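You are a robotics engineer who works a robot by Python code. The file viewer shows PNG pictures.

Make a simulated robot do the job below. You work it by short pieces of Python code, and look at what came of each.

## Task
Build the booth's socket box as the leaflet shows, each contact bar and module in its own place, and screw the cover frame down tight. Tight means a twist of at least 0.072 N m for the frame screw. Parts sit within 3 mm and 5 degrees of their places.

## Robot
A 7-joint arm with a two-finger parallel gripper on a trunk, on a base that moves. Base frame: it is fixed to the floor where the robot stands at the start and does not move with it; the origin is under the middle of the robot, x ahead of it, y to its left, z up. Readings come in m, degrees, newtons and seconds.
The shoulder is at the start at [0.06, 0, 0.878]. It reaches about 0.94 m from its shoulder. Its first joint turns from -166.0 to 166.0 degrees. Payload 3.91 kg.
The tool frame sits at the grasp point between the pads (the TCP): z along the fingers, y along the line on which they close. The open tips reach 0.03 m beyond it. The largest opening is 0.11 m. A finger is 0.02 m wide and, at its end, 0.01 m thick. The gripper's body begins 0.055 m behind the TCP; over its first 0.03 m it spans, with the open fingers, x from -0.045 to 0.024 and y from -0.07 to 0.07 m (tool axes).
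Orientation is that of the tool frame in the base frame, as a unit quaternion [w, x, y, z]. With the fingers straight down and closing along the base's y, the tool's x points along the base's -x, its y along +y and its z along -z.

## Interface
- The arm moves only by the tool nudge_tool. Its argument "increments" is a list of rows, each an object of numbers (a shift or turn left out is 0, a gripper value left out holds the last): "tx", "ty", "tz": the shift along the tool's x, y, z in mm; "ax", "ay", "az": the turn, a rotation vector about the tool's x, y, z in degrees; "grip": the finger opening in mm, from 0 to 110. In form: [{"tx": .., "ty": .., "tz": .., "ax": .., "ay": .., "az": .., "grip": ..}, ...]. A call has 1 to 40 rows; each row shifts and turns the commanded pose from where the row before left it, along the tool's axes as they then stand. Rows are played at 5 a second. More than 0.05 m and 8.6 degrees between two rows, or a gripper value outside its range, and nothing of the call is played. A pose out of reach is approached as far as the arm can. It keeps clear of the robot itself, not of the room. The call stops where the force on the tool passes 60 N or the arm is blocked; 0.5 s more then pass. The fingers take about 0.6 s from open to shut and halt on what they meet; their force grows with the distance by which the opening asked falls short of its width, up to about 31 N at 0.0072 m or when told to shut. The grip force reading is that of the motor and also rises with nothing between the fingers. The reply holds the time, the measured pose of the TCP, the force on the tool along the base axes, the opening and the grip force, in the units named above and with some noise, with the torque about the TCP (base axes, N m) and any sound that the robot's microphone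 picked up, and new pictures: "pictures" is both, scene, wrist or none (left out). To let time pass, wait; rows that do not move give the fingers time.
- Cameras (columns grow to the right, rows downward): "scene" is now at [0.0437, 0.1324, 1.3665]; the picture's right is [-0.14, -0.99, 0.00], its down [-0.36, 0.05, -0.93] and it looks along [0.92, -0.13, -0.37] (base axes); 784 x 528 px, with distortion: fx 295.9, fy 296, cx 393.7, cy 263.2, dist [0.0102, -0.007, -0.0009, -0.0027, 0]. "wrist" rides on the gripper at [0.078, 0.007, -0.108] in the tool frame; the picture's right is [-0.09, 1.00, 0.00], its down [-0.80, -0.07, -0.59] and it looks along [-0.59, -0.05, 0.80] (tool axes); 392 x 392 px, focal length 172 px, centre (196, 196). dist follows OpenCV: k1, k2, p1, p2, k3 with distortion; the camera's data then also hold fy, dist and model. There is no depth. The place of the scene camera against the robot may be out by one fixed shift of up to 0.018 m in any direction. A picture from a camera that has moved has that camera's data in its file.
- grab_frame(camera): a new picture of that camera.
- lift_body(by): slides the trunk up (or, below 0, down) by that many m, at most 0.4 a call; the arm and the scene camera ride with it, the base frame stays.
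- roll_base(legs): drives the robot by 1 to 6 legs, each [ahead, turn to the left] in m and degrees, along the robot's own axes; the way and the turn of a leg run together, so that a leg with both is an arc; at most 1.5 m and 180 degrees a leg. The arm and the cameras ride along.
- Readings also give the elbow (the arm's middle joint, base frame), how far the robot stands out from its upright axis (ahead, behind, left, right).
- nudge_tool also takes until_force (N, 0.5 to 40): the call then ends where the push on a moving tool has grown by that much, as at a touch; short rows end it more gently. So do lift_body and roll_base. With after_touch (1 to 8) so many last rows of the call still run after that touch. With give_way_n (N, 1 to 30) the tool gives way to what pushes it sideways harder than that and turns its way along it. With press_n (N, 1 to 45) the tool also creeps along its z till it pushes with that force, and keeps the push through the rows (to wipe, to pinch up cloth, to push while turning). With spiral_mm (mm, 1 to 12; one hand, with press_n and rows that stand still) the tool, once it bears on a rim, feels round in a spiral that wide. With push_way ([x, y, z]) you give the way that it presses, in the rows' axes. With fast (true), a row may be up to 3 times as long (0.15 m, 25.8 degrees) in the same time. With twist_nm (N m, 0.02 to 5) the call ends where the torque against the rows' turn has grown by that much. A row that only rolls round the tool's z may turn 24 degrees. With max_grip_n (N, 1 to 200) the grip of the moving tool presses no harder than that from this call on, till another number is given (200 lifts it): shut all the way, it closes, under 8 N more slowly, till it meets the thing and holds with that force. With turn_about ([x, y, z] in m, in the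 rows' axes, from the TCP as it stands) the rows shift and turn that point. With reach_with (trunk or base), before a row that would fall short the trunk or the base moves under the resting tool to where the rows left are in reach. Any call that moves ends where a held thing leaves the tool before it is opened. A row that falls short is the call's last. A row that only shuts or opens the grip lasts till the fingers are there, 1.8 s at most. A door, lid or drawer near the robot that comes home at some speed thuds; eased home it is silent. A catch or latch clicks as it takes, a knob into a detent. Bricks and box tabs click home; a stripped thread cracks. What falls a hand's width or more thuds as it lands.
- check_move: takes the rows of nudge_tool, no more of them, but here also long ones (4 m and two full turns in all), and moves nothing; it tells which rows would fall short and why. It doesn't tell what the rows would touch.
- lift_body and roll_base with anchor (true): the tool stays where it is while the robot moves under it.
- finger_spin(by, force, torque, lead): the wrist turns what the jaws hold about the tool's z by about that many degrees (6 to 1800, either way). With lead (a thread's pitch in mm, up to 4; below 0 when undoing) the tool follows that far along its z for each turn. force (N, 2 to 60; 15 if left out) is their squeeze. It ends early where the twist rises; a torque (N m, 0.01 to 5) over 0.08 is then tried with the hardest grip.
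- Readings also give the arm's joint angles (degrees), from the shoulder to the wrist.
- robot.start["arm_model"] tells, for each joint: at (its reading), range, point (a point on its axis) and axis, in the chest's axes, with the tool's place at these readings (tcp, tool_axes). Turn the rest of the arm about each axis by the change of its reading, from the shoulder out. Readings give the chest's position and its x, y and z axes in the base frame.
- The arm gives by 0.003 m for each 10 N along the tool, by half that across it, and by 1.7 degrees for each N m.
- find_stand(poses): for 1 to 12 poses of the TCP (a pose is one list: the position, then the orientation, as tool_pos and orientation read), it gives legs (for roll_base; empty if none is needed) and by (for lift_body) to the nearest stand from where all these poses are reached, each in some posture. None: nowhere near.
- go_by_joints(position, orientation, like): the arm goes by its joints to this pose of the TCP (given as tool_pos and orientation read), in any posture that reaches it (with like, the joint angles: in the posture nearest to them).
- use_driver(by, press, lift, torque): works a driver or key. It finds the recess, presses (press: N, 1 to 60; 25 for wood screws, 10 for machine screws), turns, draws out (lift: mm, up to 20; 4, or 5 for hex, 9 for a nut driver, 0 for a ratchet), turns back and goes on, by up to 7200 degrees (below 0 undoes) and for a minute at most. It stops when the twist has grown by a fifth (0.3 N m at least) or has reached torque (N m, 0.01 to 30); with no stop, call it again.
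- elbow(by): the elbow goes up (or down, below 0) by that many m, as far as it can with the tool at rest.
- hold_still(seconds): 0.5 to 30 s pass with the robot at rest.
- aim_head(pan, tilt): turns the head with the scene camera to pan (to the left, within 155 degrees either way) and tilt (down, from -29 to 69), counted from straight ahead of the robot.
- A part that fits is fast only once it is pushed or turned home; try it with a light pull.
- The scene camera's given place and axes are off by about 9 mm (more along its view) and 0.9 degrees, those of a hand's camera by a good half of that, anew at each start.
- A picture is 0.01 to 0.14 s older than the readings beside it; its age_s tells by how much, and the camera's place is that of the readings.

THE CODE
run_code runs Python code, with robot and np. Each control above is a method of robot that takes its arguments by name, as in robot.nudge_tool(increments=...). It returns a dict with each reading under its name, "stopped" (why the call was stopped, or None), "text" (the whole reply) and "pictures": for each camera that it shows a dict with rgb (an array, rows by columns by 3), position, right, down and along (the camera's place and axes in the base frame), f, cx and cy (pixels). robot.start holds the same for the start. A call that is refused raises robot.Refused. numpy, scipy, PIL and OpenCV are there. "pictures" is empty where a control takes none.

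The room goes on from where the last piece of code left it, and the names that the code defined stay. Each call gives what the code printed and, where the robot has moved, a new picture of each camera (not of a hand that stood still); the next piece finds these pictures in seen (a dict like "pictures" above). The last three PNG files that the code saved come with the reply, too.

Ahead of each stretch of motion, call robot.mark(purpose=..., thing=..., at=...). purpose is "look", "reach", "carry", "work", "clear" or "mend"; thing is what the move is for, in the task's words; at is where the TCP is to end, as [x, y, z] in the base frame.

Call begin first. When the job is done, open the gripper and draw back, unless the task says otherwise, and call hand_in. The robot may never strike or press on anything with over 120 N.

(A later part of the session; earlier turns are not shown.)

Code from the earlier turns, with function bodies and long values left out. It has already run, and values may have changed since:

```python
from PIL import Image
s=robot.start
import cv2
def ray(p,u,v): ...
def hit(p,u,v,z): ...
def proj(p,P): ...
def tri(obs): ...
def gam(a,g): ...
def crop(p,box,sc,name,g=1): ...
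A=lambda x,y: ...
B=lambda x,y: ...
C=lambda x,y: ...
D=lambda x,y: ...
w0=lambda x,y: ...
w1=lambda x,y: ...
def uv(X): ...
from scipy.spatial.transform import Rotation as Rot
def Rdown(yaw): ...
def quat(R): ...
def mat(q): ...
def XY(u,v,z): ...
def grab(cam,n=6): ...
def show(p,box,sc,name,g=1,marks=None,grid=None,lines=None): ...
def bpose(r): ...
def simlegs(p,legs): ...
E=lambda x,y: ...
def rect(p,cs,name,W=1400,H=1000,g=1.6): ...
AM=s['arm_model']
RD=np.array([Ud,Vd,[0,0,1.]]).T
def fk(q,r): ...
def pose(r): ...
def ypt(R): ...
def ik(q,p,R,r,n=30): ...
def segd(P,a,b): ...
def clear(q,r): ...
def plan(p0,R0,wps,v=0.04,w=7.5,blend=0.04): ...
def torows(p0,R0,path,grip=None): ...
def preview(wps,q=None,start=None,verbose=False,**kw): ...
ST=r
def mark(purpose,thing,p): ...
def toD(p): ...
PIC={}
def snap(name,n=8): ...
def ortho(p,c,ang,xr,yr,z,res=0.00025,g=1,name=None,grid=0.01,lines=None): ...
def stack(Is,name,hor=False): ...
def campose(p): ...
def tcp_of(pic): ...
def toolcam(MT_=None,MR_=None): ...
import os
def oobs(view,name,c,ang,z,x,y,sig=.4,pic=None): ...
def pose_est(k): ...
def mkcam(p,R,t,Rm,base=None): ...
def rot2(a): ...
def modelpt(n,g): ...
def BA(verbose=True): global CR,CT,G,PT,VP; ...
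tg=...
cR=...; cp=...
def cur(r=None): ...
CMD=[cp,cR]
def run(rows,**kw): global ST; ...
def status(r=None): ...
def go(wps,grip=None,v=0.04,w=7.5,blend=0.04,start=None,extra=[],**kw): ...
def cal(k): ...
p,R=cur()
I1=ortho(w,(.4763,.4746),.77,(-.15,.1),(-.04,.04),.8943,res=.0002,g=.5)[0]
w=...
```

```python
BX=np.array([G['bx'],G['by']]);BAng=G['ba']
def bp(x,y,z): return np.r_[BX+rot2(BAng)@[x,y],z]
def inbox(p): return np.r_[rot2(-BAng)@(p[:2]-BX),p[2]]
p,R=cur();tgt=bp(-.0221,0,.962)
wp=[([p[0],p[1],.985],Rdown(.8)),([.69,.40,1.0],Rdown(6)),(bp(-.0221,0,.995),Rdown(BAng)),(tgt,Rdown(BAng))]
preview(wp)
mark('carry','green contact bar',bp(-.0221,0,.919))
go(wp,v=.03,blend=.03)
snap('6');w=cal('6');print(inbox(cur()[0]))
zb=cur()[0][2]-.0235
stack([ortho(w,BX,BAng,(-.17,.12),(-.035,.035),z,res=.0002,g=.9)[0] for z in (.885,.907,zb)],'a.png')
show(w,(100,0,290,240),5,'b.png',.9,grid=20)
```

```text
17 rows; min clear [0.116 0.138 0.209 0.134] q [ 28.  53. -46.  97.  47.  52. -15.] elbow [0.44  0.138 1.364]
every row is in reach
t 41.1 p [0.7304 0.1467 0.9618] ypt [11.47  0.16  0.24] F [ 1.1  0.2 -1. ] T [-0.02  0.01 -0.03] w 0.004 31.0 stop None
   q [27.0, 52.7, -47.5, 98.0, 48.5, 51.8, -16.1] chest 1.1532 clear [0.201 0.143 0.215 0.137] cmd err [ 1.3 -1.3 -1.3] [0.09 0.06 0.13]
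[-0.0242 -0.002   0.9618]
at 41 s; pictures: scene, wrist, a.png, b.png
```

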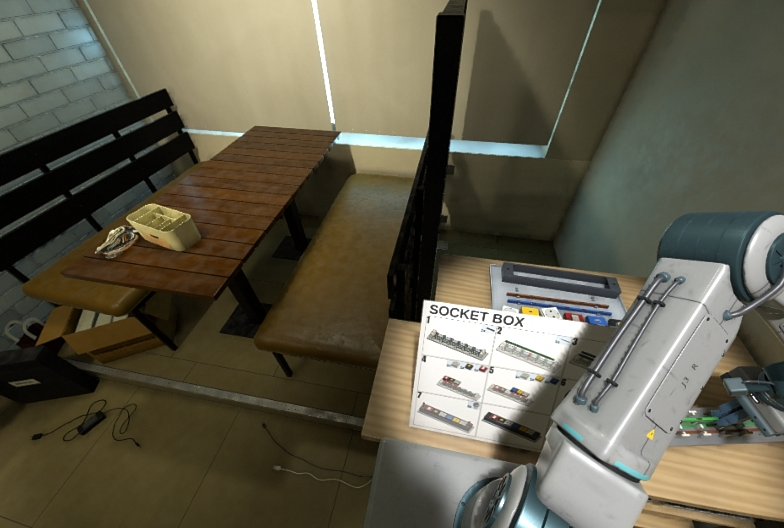

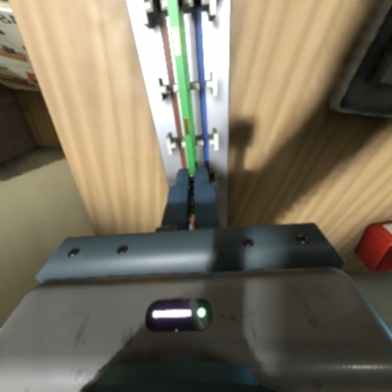

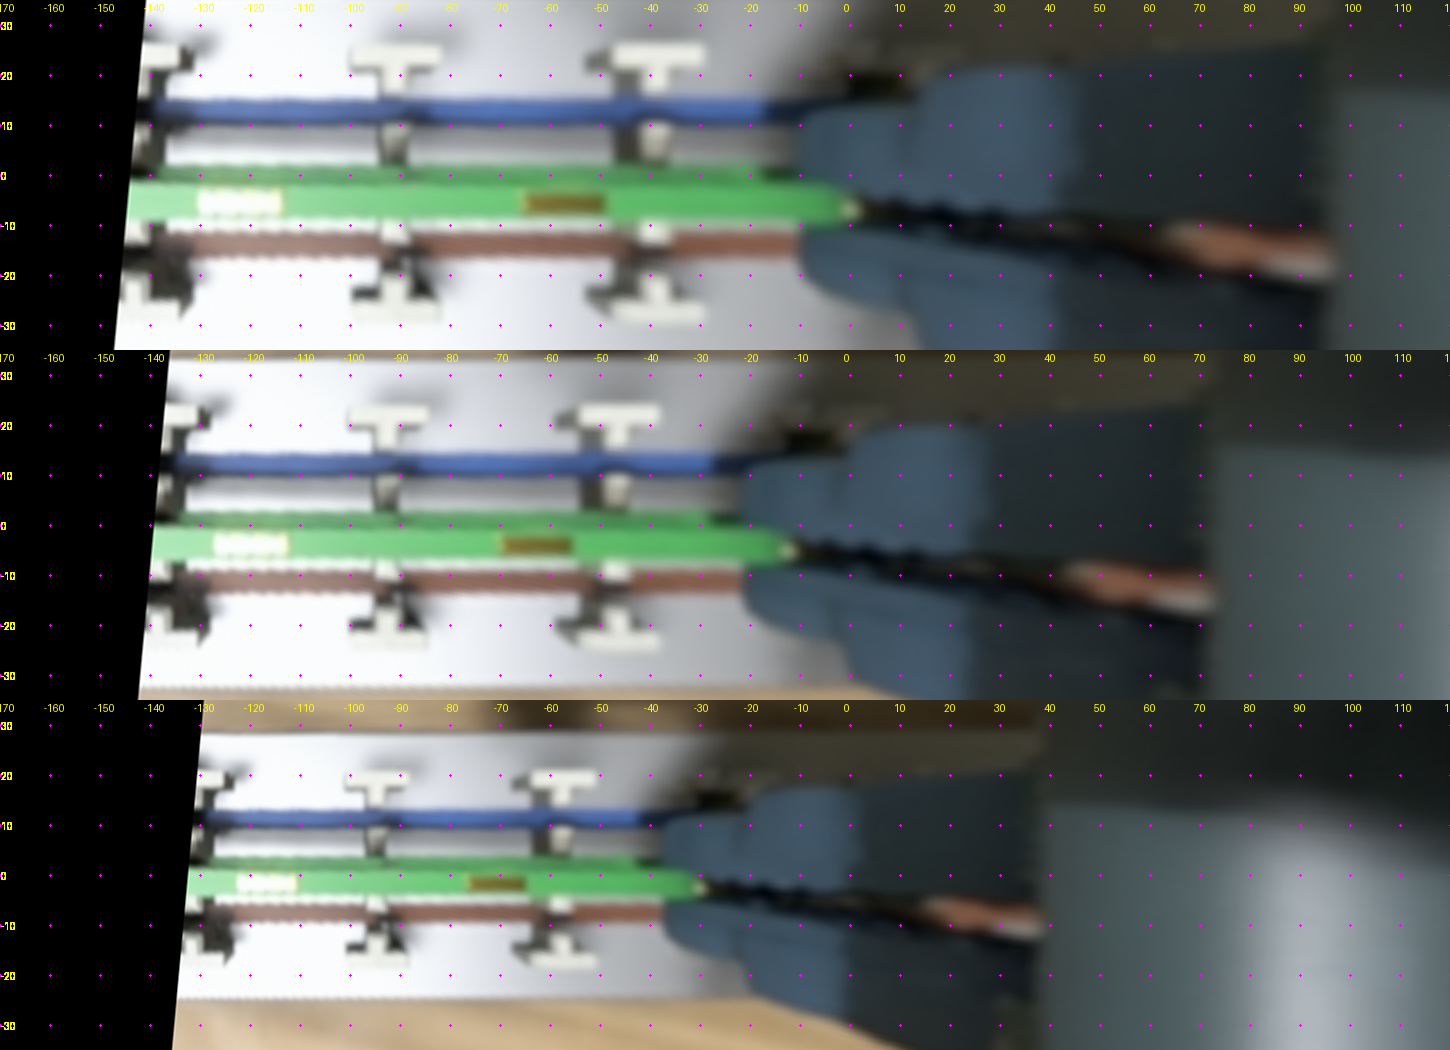

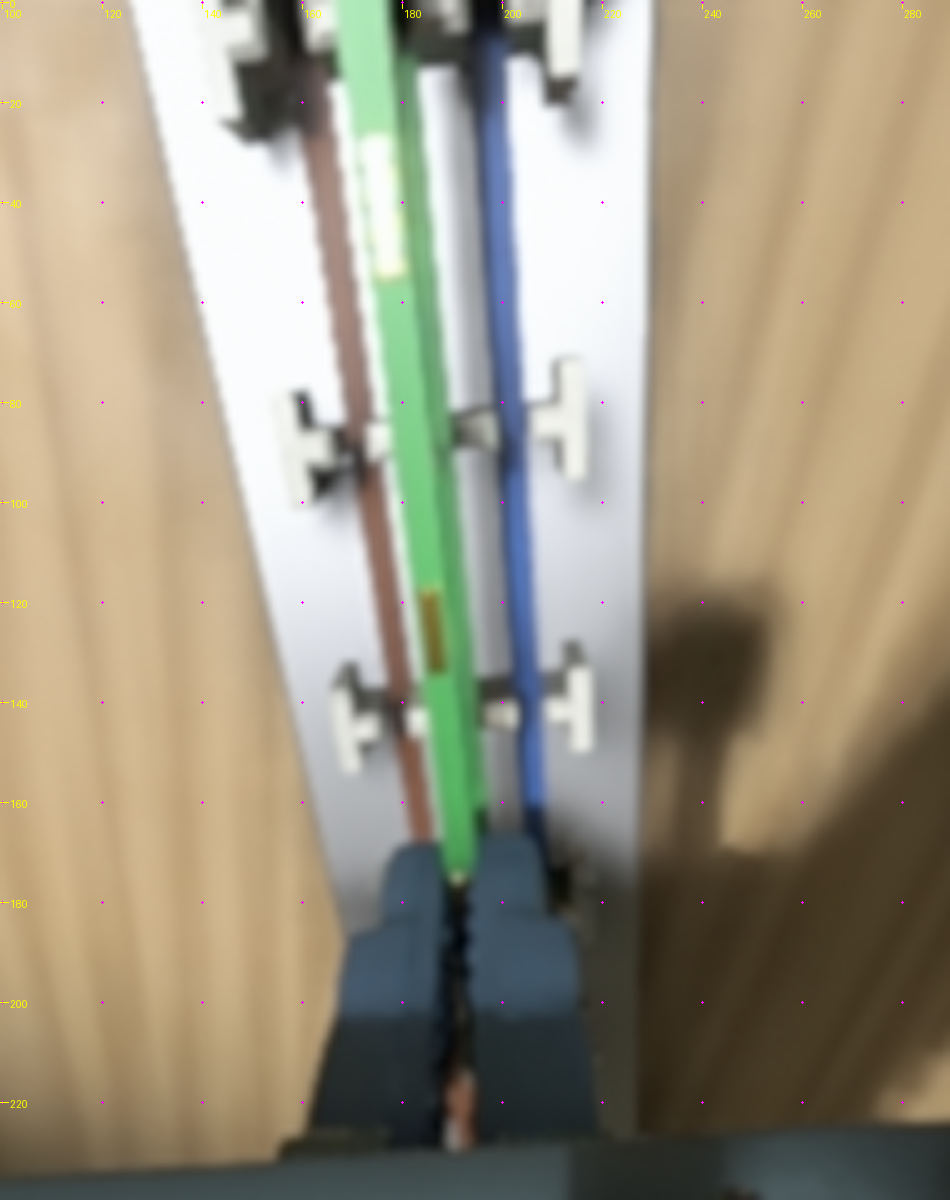

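```python
def samp(p,c,ang,xs,ys,z):
    X,Y=np.meshgrid(xs,ys,indexing='ij');xy=np.stack([X,Y],-1)@rot2(ang).T+np.array(c[:2])
    Pw=np.concatenate([xy,np.full(X.shape+(1,),z)],-1)
    m=proj(p,Pw.reshape(-1,3)).reshape(X.shape+(2,)).astype(np.float32)
    return cv2.remap(p['rgbf'].astype(np.float32),m[...,0],m[...,1],cv2.INTER_CUBIC)
def edge_y(p,c,ang,xr,y0,z,hw=.0018,n=None):
    """edge position across y near y0, for x-windows"""
    out=[]
    for a,b in xr:
        ys=np.arange(y0-hw,y0+hw,.00005);im=samp(p,c,ang,np.linspace(a,b,30),ys,z).mean(0)
        from scipy.ndimage import gaussian_filter1d as gf
        g=np.linalg.norm(gf(im,5,axis=0,order=1,mode='nearest'),axis=1);g=np.maximum(g-.6*g.max(),0)
        out.append((g*ys).sum()/g.sum())
    return np.array(out)*1e3
xr=[(-.128,-.116),(-.116,-.104),(-.080,-.068),(-.068,-.056),(-.030,-.02)]
for n,y in [('blue+',.0153),('blue-',.0102),('brown-',-.016),('brown+',-.0112),('green+',.0022)]: print(n,edge_y(w,BX,BAng,xr,y,.885))
xr2=[(-.128,-.1),(-.08,-.05),(-.05,-.02),(0,.02),(.04,.08)]
for n,y in [('plate+',.037),('plate-',-.0375)]: print(n,edge_y(w,BX,BAng,xr2,y,.885,hw=.003))
xr3=[(-.11,-.1),(-.09,-.08),(-.052,-.04)]
for n,y in [('bar+',.001),('bar-',-.004)]: print(n,edge_y(w,BX,BAng,xr3,y,zb,hw=.0012))
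import matplotlib;matplotlib.use('Agg');import matplotlib.pyplot as plt
fig,ax=plt.subplots(2,1,figsize=(14,8));ys=np.arange(-.03,.03,.0001)
for a_,x in zip(ax,(-.0925,-.0465)):
    im=samp(w,BX,BAng,np.linspace(x-.001,x+.001,5),ys,.907).mean(0)
    for k,c_ in enumerate('rgb'):a_.plot(ys*1e3,im[:,k],c_)
    a_.set_xticks(range(-30,31,2));a_.grid()
plt.savefig('a.png');plt.close()
```

```text
blue+ [15.2789 15.2724 15.3313 15.3025 15.386 ]
blue- [ 9.7108  9.5888  9.7715  9.681  10.2701]
brown- [-16.5252 -16.4953 -16.5604 -16.4959 -16.5446]
brown+ [-11.2339 -11.254  -11.3524 -11.3802 -11.4211]
green+ [2.1278 2.1034 2.0378 1.9794 1.9365]
plate+ [36.5014 36.4475 36.9534 37.2894 37.3474]
plate- [-37.8791 -37.713  -37.4001 -38.2764 -35.6042]
bar+ [0.7975 0.7295 0.7448]
bar- [-3.8015 -3.8201 -3.7736]
Traceback (most recent call last):
  File "code28", line 22, in <module>
    import matplotlib;matplotlib.use('Agg');import matplotlib.pyplot as plt
    ^^^^^^^^^^^^^^^^^
ModuleNotFoundError: No module named 'matplotlib'
at 41 s; pictures: none, as the robot has not moved
```

```python
xr=[(-.0935,-.0915),(-.0475,-.0455)]
for n,y in [('fl out+',.0242),('stem+',.0155),('tooth+ out',.0098),('tooth+ in',.003),('tooth- out',-.0105),('stem-',-.0165),('fl out-',-.025)]: print(n,edge_y(w,BX,BAng,xr,y,.907,hw=.0015))
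ortho(w,BX,BAng,(-.14,-.03),(-.03,.03),.907,res=.00008,g=.9,name='a.png',grid=.005);
```

```text
fl out+ [23.9074 24.1518]
stem+ [15.1377 15.2207]
tooth+ out [ 9.9336 10.1788]
tooth+ in [2.5371 3.8944]
tooth- out [-10.9036 -11.0457]
stem- [-16.6248 -16.5006]
fl out- [-24.9468 -25.052 ]
at 41 s; pictures: a.png
```

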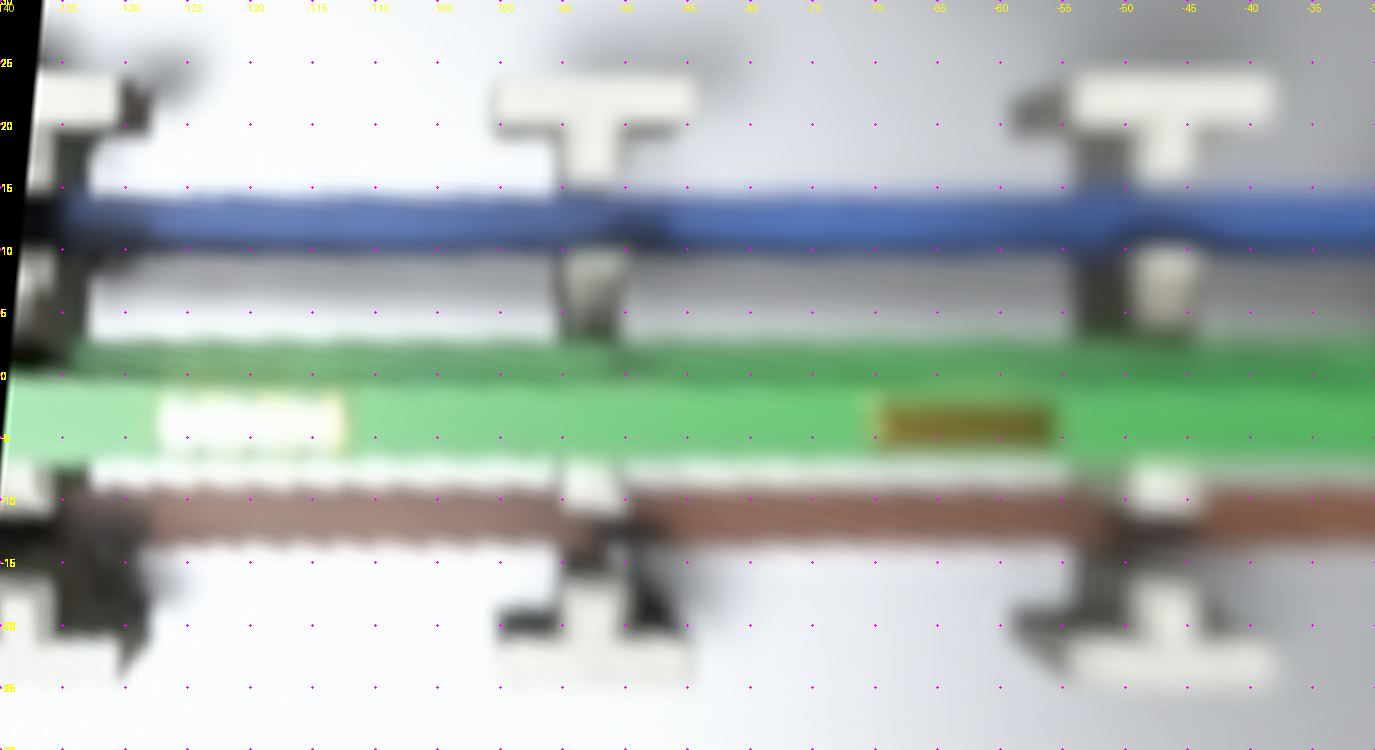

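```python
BX=BX+rot2(BAng)@[-.0004,-.00055]
go([(bp(-.0224,-.0005,.9445),Rdown(11.45))],v=.005,until_force=4)
def barcheck(name,ych,dz=.0235):
    snap(name);w=cal(name);p=cur()[0];zb=p[2]-dz;print('tcp',inbox(p))
    xr=[(-.093,-.091),(-.047,-.045)]
    a=edge_y(w,BX,BAng,xr,.0245,.907,hw=.002);b=edge_y(w,BX,BAng,xr,-.0245,.907,hw=.002);print('flange',a,b,(a+b)/2)
    xr3=[(-.108,-.098),(-.088,-.078),(-.06,-.052)]
    a=edge_y(w,BX,BAng,xr3,ych+.0023,zb,hw=.002);b=edge_y(w,BX,BAng,xr3,ych-.0023,zb,hw=.002);print('bar',a,b,(a+b)/2)
    stack([ortho(w,BX,BAng,(-.14,-.02),(-.028,.028),z,res=.0001,g=.9,grid=.005)[0] for z in (.907,zb)],'a.png')
barcheck('7',0)
```

```text
t 43.2 p [0.7311 0.148  0.9444] ypt [11.48 -0.13 -0.03] F [ 0.1 -0.  -2. ] T [-0.   -0.01  0.  ] w 0.004 31.4 stop None
   q [27.9, 54.5, -46.1, 97.4, 49.3, 50.7, -16.3] chest 1.1531 clear [0.193 0.133 0.217 0.139] cmd err [ 0.8 -1.1 -1.4] [ 0.12 -0.07  0.1 ]
tcp [-0.0228 -0.0002  0.9444]
flange [24.3807 24.9894] [-24.368 -24.459] [0.0063 0.2652]
bar [2.8723 2.9081 2.8309] [-2.2654 -2.3515 -2.3456] [0.3035 0.2783 0.2426]
at 43 s; pictures: scene, wrist, a.png
```

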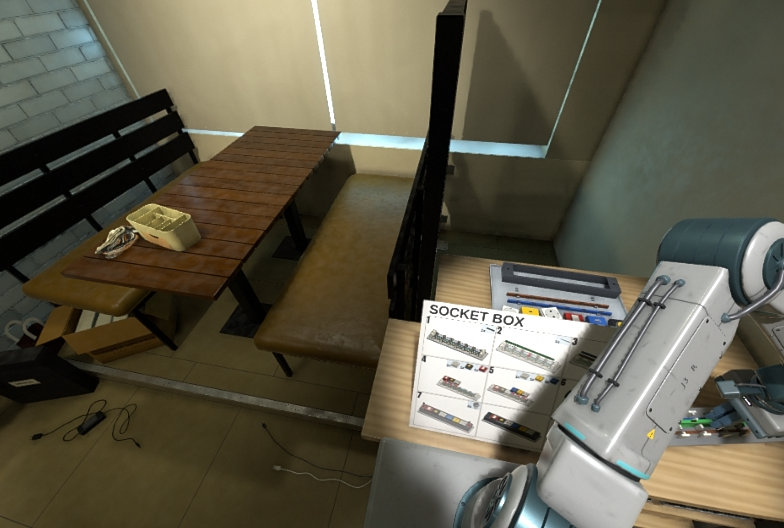

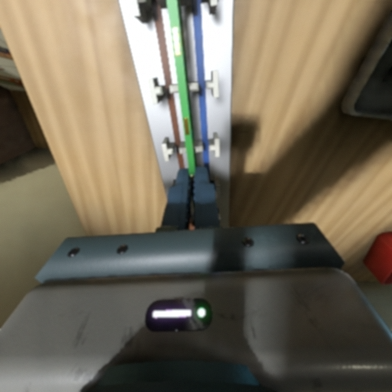

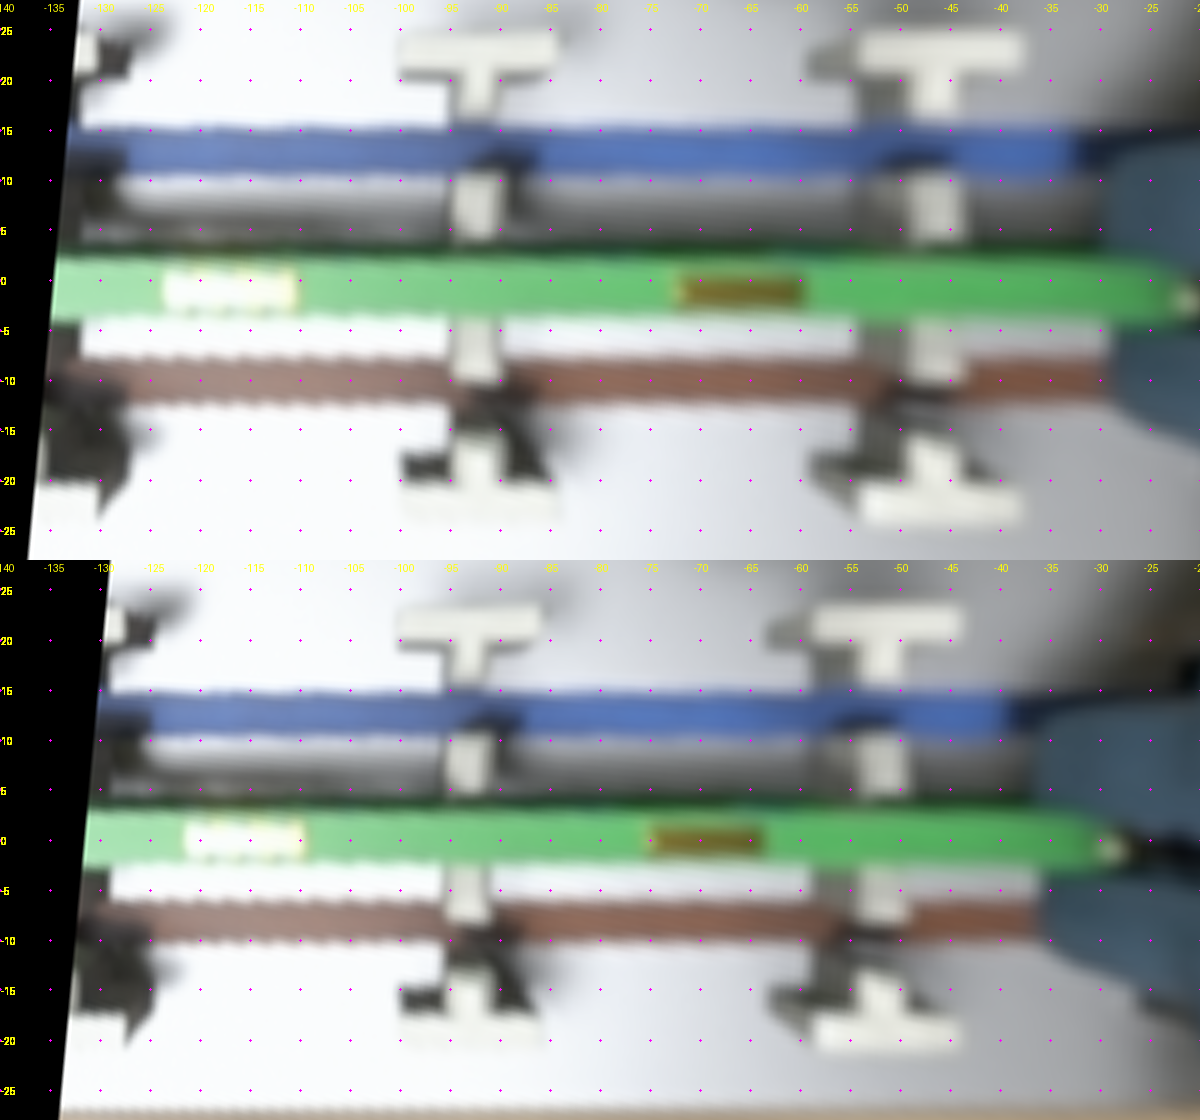

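```python
def rel(d,v=.005,dR=None,**kw):
    p,R=cur();return go([(p+np.array(d),R if dR is None else dR@R)],v=v,**kw)
rel([0,0,-.029],v=.003,until_force=5)
print(ST['text'])
barcheck('8',0)
```

```text
t 45.9 p [0.7317 0.1479 0.9231] ypt [11.49 -0.12  0.11] F [ 0.5  0.4 -0.2] T [-0.01  0.07  0.05] w 0.004 30.7 stop stopped in row 11: the force on the tool changed by as much as was asked; the commanded pose now lies on the row's line, as far along as the tool got
   q [29.0, 56.2, -44.2, 97.3, 50.7, 48.7, -17.2] chest 1.1531 clear [0.185 0.123 0.216 0.139] cmd err [ 1.4 -1.1  6.3] [ 0.13 -0.06  0.24]
    {'stopped in row 11': "the force on the tool changed by as much as was asked; the commanded pose now lies on the row's line, as far along as the tool got"}
t: 45.9
tool_pos: [1.0048, -0.3296, 0.9223]
orientation: [0.0, 0.227, 0.974, 0.002]
ft_force: [0.6, 0.0, -0.2]
wrist_torque: [0.04, 0.06, 0.05]
gripper_width: 0.004
grip_force: 30.7
joint angles: [29.0, 56.2, -44.2, 97.3, 50.7, 48.7, -17.2]
elbow: [0.7824, -0.161, 1.3419]
joints allow a turn about the tool's z of: [200.0, -240.0]
trunk travel left (down, up): [-0.598, 0.012]
robot x, y, heading: [0.4322, -0.3164, 52.9]
stands out: [0.42, 0.256, 0.258, 0.513]
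chest position: [0.4327, -0.3168, 1.1531]
chest axes: [[0.6039, 0.7971, 0.0], [-0.7971, 0.6039, 0.0], [0.0, 0.0, 1.0]]
head pan, tilt: [10.1, 45.0]
stopped in row 11: the force on the tool changed by as much as was asked; the commanded pose now lies on the row's line, as far along as the tool got
tcp [-0.0223 -0.0005  0.9231]
flange [24.5755 24.7737] [-24.7348 -24.6896] [-0.0797  0.0421]
bar [3.5699 3.4706 3.61  ] [-2.5475 -2.7383 -2.5562] [0.5112 0.3662 0.5269]
at 46 s; pictures: scene, wrist, a.png
```

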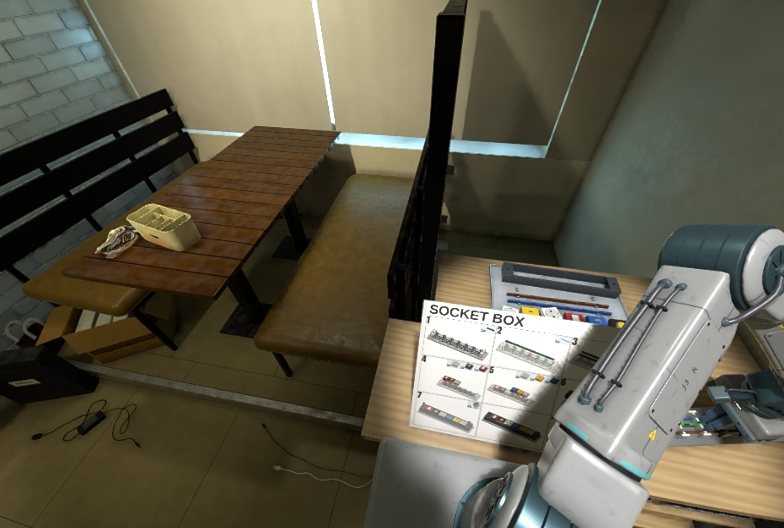

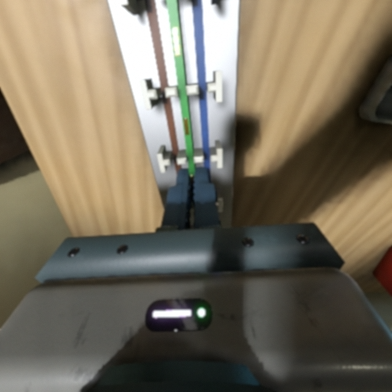

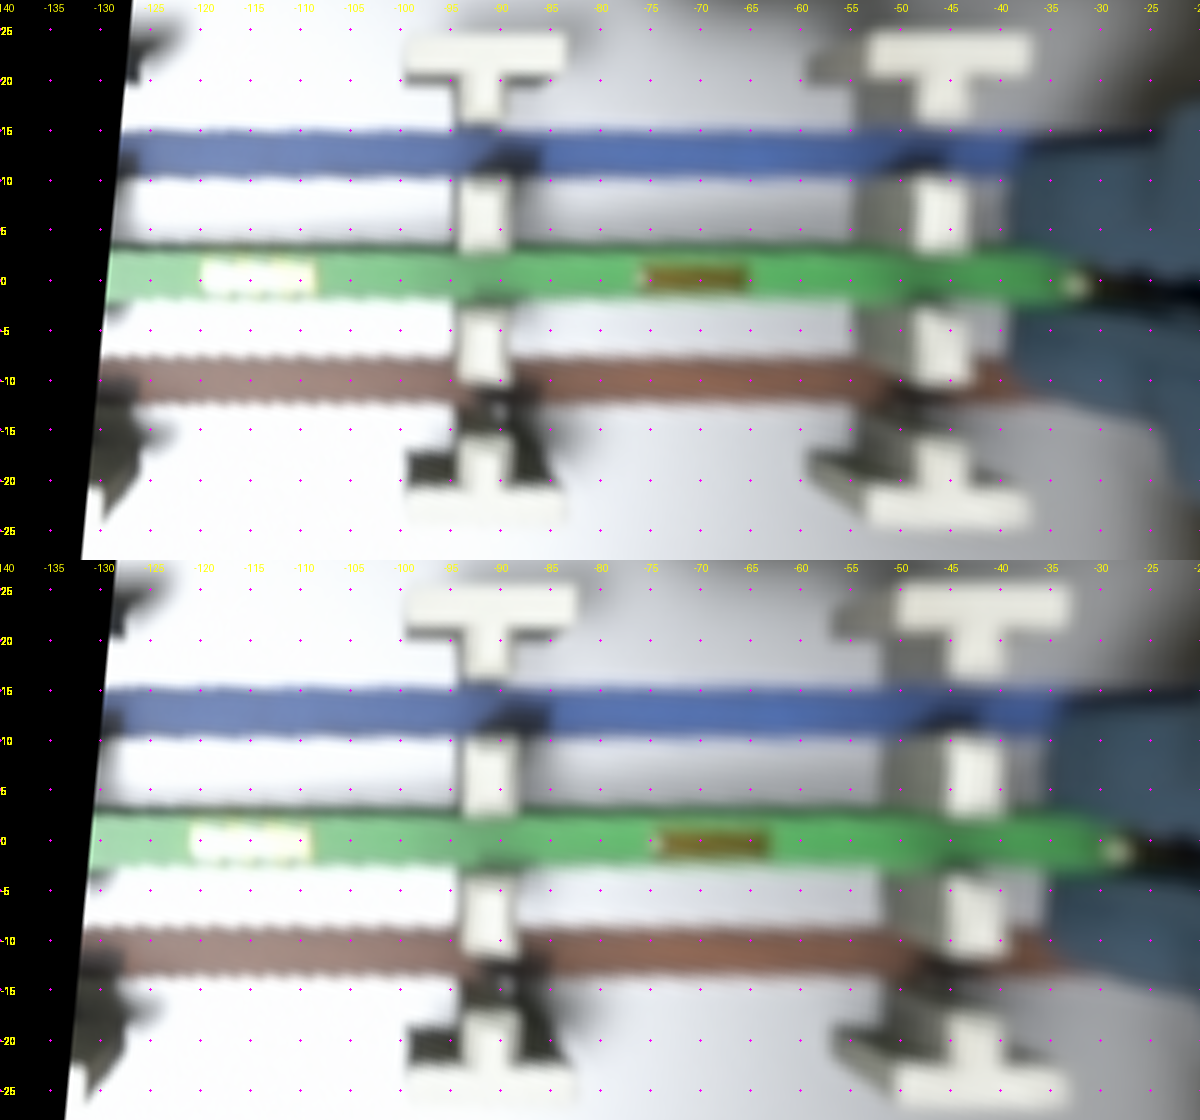

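```python
mark('work','green contact bar',bp(-.0224,0,.919))
run([{'tz':1.5}]*6+[{},{}])
print(ST['text'])
```

```text
t 47.5 p [0.7314 0.1482 0.9222] ypt [11.52 -0.11  0.17] F [-1.1 -0.1 19.1] T [-0.02  0.37  0.04] w 0.004 31.0 stop None
   q [29.2, 56.4, -44.0, 97.0, 50.7, 48.7, -17.2] chest 1.1523 clear [0.185 0.123 0.216 0.139] cmd err [ 1.1 -0.8 14.4] [ 0.15 -0.04  0.3 ]
    {'mean force': [-1.05, 1.21, 18.62]}
t: 47.5
tool_pos: [1.0048, -0.3297, 0.9222]
orientation: [0.0, 0.228, 0.974, 0.002]
ft_force: [-0.9, 0.6, 19.1]
mean force: [-1.05, 1.21, 18.62]
wrist_torque: [0.21, 0.3, 0.04]
gripper_width: 0.004
grip_force: 31.0
joint angles: [29.2, 56.4, -44.0, 97.0, 50.7, 48.7, -17.2]
elbow: [0.7847, -0.1591, 1.3446]
joints allow a turn about the tool's z of: [200.0, -240.0]
trunk travel left (down, up): [-0.598, 0.012]
robot x, y, heading: [0.4322, -0.3164, 52.9]
stands out: [0.419, 0.256, 0.258, 0.513]
chest position: [0.431, -0.3173, 1.1523]
chest axes: [[0.6038, 0.7971, 0.0007], [-0.7971, 0.6038, -0.0011], [-0.0013, 0.0001, 1.0]]
head pan, tilt: [10.1, 45.0]
at 48 s; pictures: scene, wrist
```

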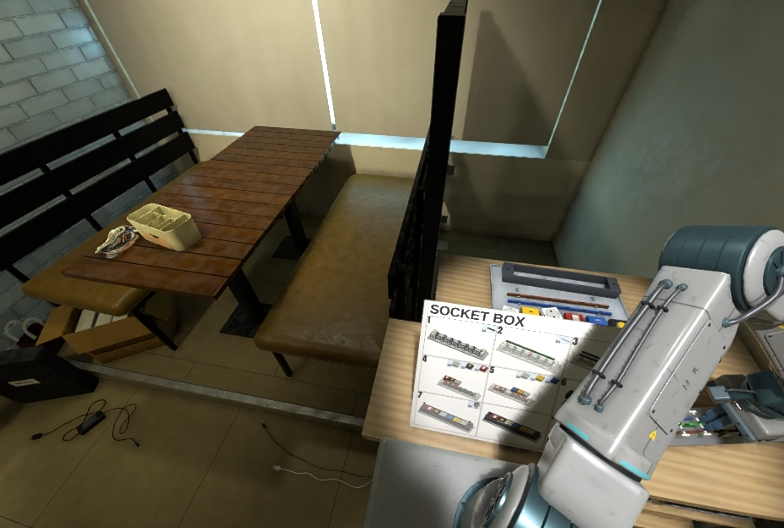

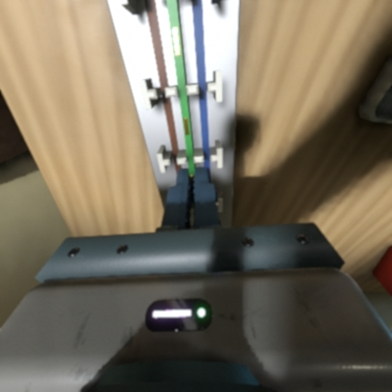

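```python
snap('9');w=cal('9')
I=[ortho(cal(k),(.4763,.4746),.77,(-.15,0),(-.065,-.02),.8943,res=.0001,g=.7,grid=.005)[0] for k in '35']
I.append(ortho(w,BX,BAng,(-.14,.01),(-.028,.028),.8987,res=.0001,g=.8,grid=.005)[0])
stack(I,'a.png')
show(PIC['s9'],(670,380,784,455),12,'b.png',.8,grid=10)
```

```text
at 48 s; pictures: a.png, b.png
```

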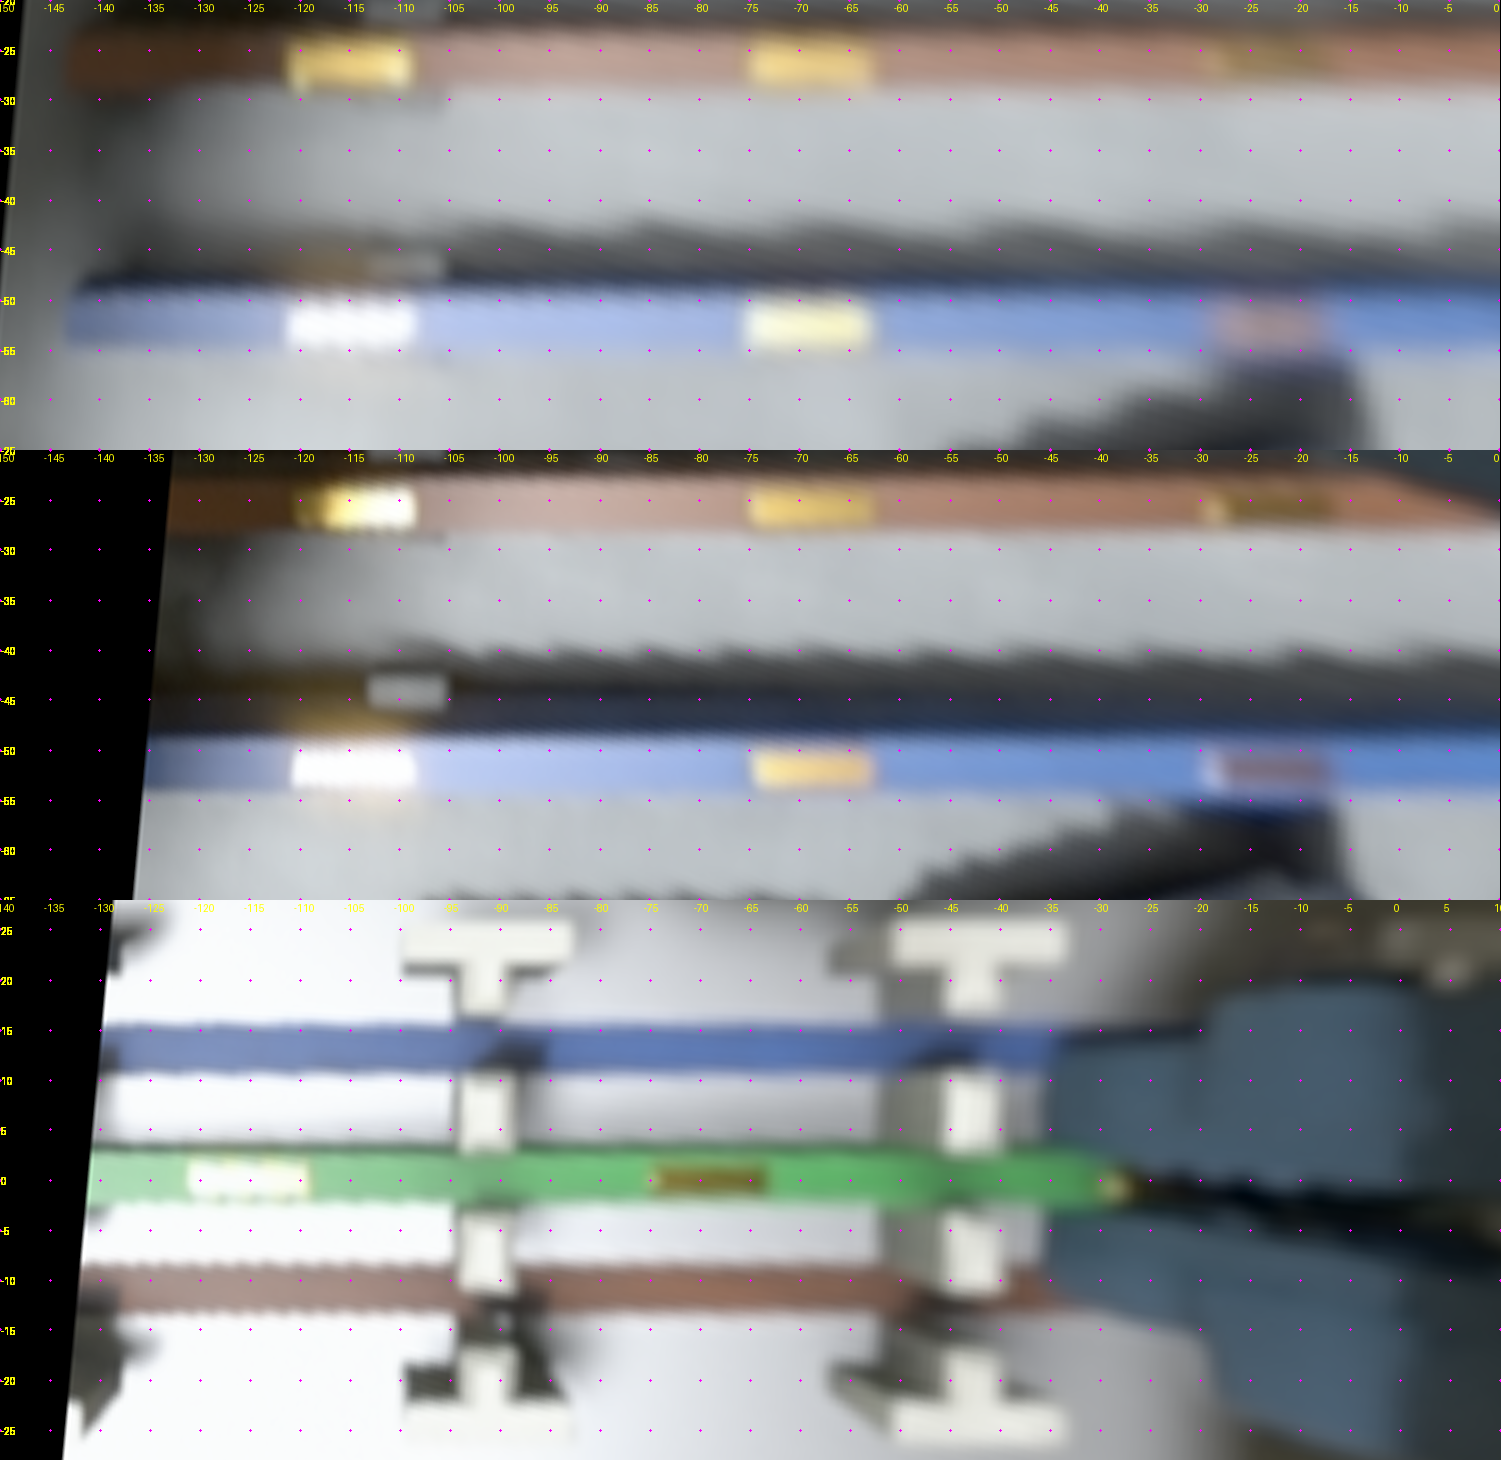

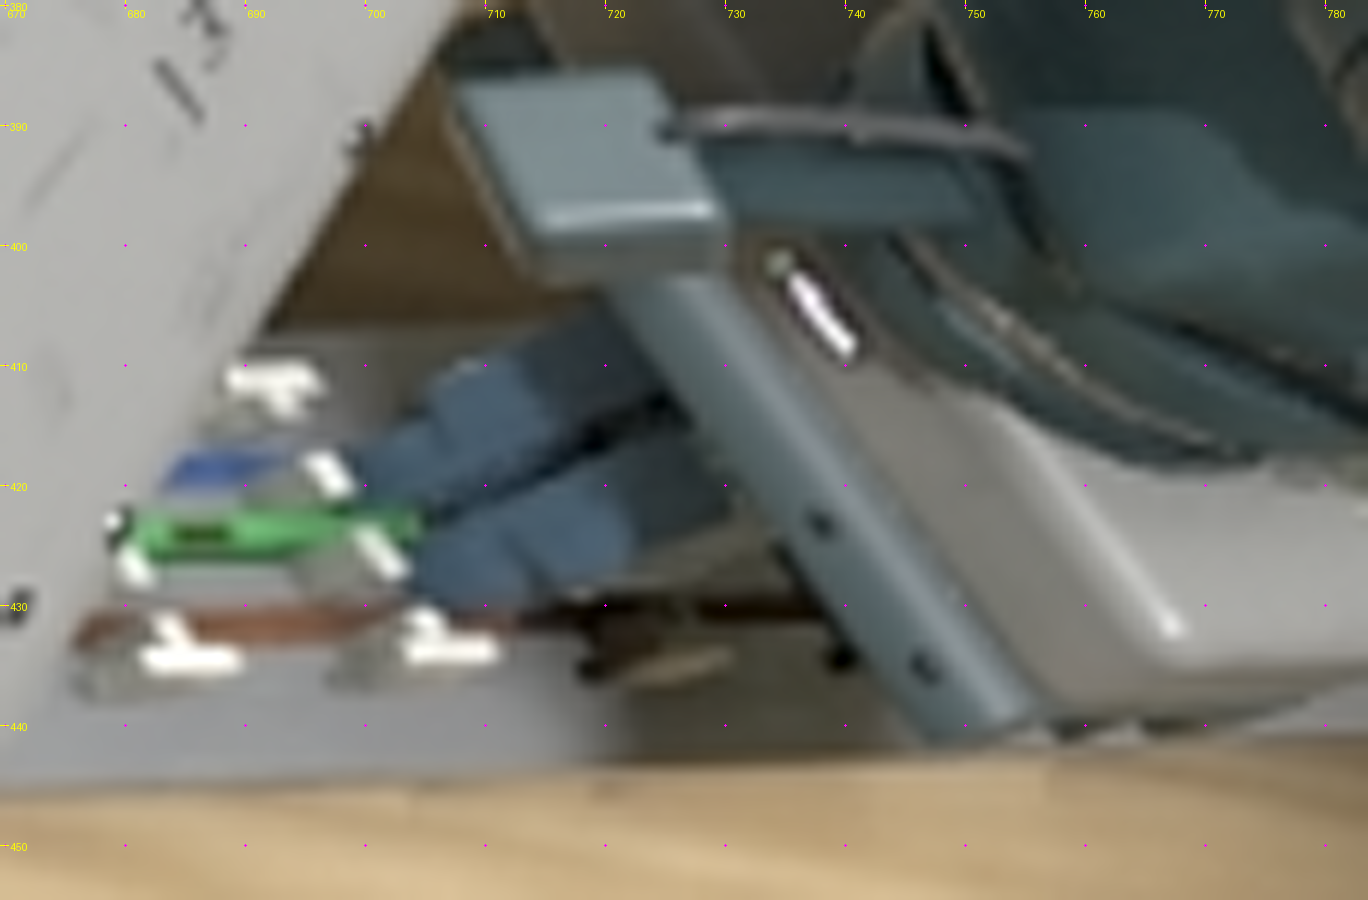

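```python
run([{'tz':-3}]*3+[{'tz':-1.5}]*2+[{},{},{}])
```

```text
t 49.2 p [0.732  0.1482 0.9261] ypt [11.42 -0.11  0.03] F [ 0.1  0.6 -0.4] T [0.02 0.   0.01] w 0.004 30.9 stop None
   q [28.9, 55.8, -44.3, 97.3, 50.2, 48.9, -16.8] chest 1.1517 clear [0.186 0.125 0.217 0.14 ] cmd err [ 1.7 -0.9  6.3] [ 0.06 -0.05  0.16]
    {'mean force': [0.03, -0.45, -0.27]}
at 49 s; pictures: scene, wrist
```

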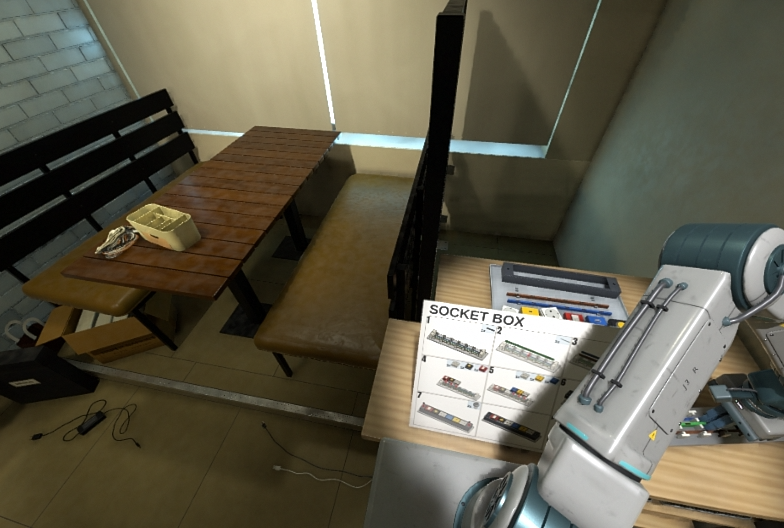

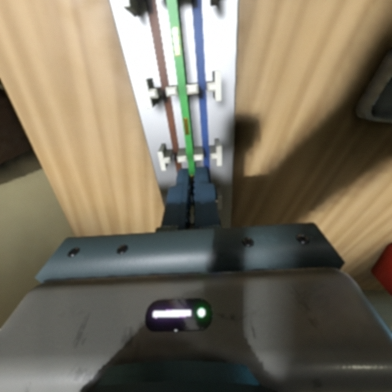

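```python
run([{'tz':3}]*3+[{'tz':2}]*5+[{},{}])
print(ST['text'][-300:])
```

```text
t 51.3 p [0.7312 0.1475 0.9231] ypt [11.53  0.17  0.4 ] F [-2.4  0.4 33.6] T [-0.01  0.16  0.01] w 0.004 30.5 stop None
   q [29.5, 56.3, -43.6, 97.0, 50.7, 48.2, -17.2] chest 1.1534 clear [0.187 0.124 0.216 0.139] cmd err [ 0.8 -1.5 22.4] [0.16 0.23 0.53]
    {'mean force': [-0.97, 1.3, 33.9]}
 -240.0]
trunk travel left (down, up): [-0.598, 0.012]
robot x, y, heading: [0.4322, -0.3164, 52.9]
stands out: [0.418, 0.256, 0.259, 0.512]
chest position: [0.429, -0.3176, 1.1534]
chest axes: [[0.6038, 0.7971, 0.0012], [-0.7971, 0.6038, -0.002], [-0.0023, 0.0002, 1.0]]
head pan, tilt: [10.1, 45.0]
at 51 s; pictures: scene, wrist
```

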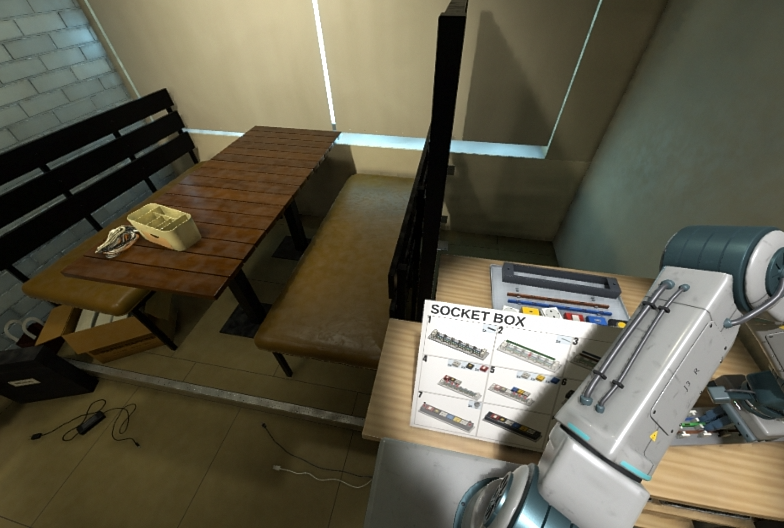

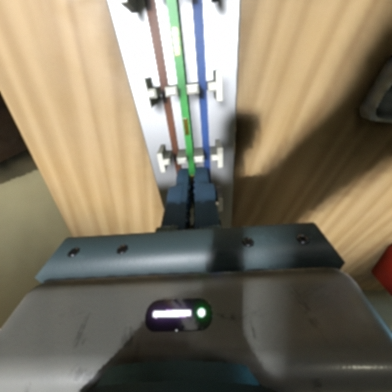

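```python
CMD[0]=CMD[0]+np.array([.0011,-.001,.0063])
CMD[1]=Rot.from_rotvec([.08,.05,.14],degrees=True).as_matrix()@CMD[1]
def go(wps,grip=None,v=0.04,w=7.5,blend=0.04,fine=False,pre=[],extra=[],**kw):
    p0,R0=CMD[0].copy(),CMD[1].copy()
    if fine: p0=cur()[0]
    for w_ in pre: p0=p0+R0@np.array([w_.get(k,0) for k in ('tx','ty','tz')])/1e3
    path=plan(p0,R0,wps,v,w,blend);rows=torows(p0,R0,path)
    if grip is not None:
        k,g=grip if isinstance(grip,tuple) else (0,grip);rows[min(k,len(rows)-1)]['grip']=float(g)
    r=run(pre+rows+extra,**kw)
    if r['stopped']: CMD[0][2]=cur()[0][2]-max(0,(RD.T@np.array(r['ft_force']))[2])*.00047
    return r
def preview(wps,q=None,start=None,verbose=False,**kw):
    p0,R0=start or cur();path=plan(p0,R0,wps,**kw);q=ST['joint angles'] if q is None else q;cs=[];qs=[]
    for p,R in path:
        q,e=ik(q,p,R,ST);c=clear(q,ST);cs.append(c);qs.append(q)
        if verbose or e>1e-3: print(p,q.round(0),round(e,4),c.round(3),fk(q,ST)[2][3].round(3))
    rg=np.array(AM['range']);qs=np.array(qs);mg=np.minimum(qs-rg[:,0],rg[:,1]-qs).min(0)
    print(len(path),'rows; min clear',np.min(cs,0).round(3),'q',q.round(0),'elbow',fk(q,ST)[2][3].round(3),'margin',mg.round(0))
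    return q
AC=np.array([.4763,.4746])
def ap(x,y,z): return np.r_[AC+rot2(.77)@[x,y],z]
mark('clear','green contact bar',bp(-.0224,0,.985))
run([{'tz':-7.5},{'tz':-7.5},{'grip':13}])
tgt=ap(-.023,-.026,.935)
wp=[(bp(-.0224,0,.985),Rdown(11.5)),([.67,.36,1.0],Rdown(6)),(ap(-.023,-.026,.985),Rdown(.77)),(tgt,Rdown(.77))]
preview(wp)
mark('reach','brown contact bar',ap(-.023,-.026,.92))
go(wp,blend=.035)
snap('10');w=cal('10');print(cur()[0]-tgt)
ortho(w,AC,.77,(-.15,.1),(-.065,.015),.8943,res=.0002,g=.6,name='a.png')
show(PIC['s10'],(625,390,784,455),10,'b.png',1,grid=10)
```

```text
t 52.2 p [0.7311 0.1479 0.9219] ypt [11.49 -0.12 -0.22] F [-0.1  0.4 -0.4] T [-0.    0.02  0.01] w 0.0128 0.0 stop None
   q [29.1, 56.2, -43.8, 97.2, 50.0, 48.4, -16.6] chest 1.1529 clear [0.185 0.123 0.217 0.14 ] cmd err [-0.4 -0.1 -0.2] [-0.01 -0.01 -0.17]
16 rows; min clear [0.133 0.131 0.198 0.127] q [ -9.  63. -47.  80.  50.  59.  41.] elbow [0.24  0.219 1.301] margin [136.  55.  97.  49. 114.  49. 130.]
t 55.9 p [0.4544 0.4482 0.9347] ypt [ 0.63  0.22 -0.12] F [-1.1 -0.7  0.3] T [-0.03  0.02 -0.03] w 0.0128 0.0 stop None
   q [-9.1, 63.7, -47.7, 79.7, 50.4, 58.9, 41.2] chest 1.1533 clear [0.132 0.146 0.263 0.288] cmd err [ 0.8 -0.  -0.3] [-0.14  0.22 -0.12]
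[ 0.0008 -0.     -0.0003]
at 56 s; pictures: scene, wrist, a.png, b.png
```

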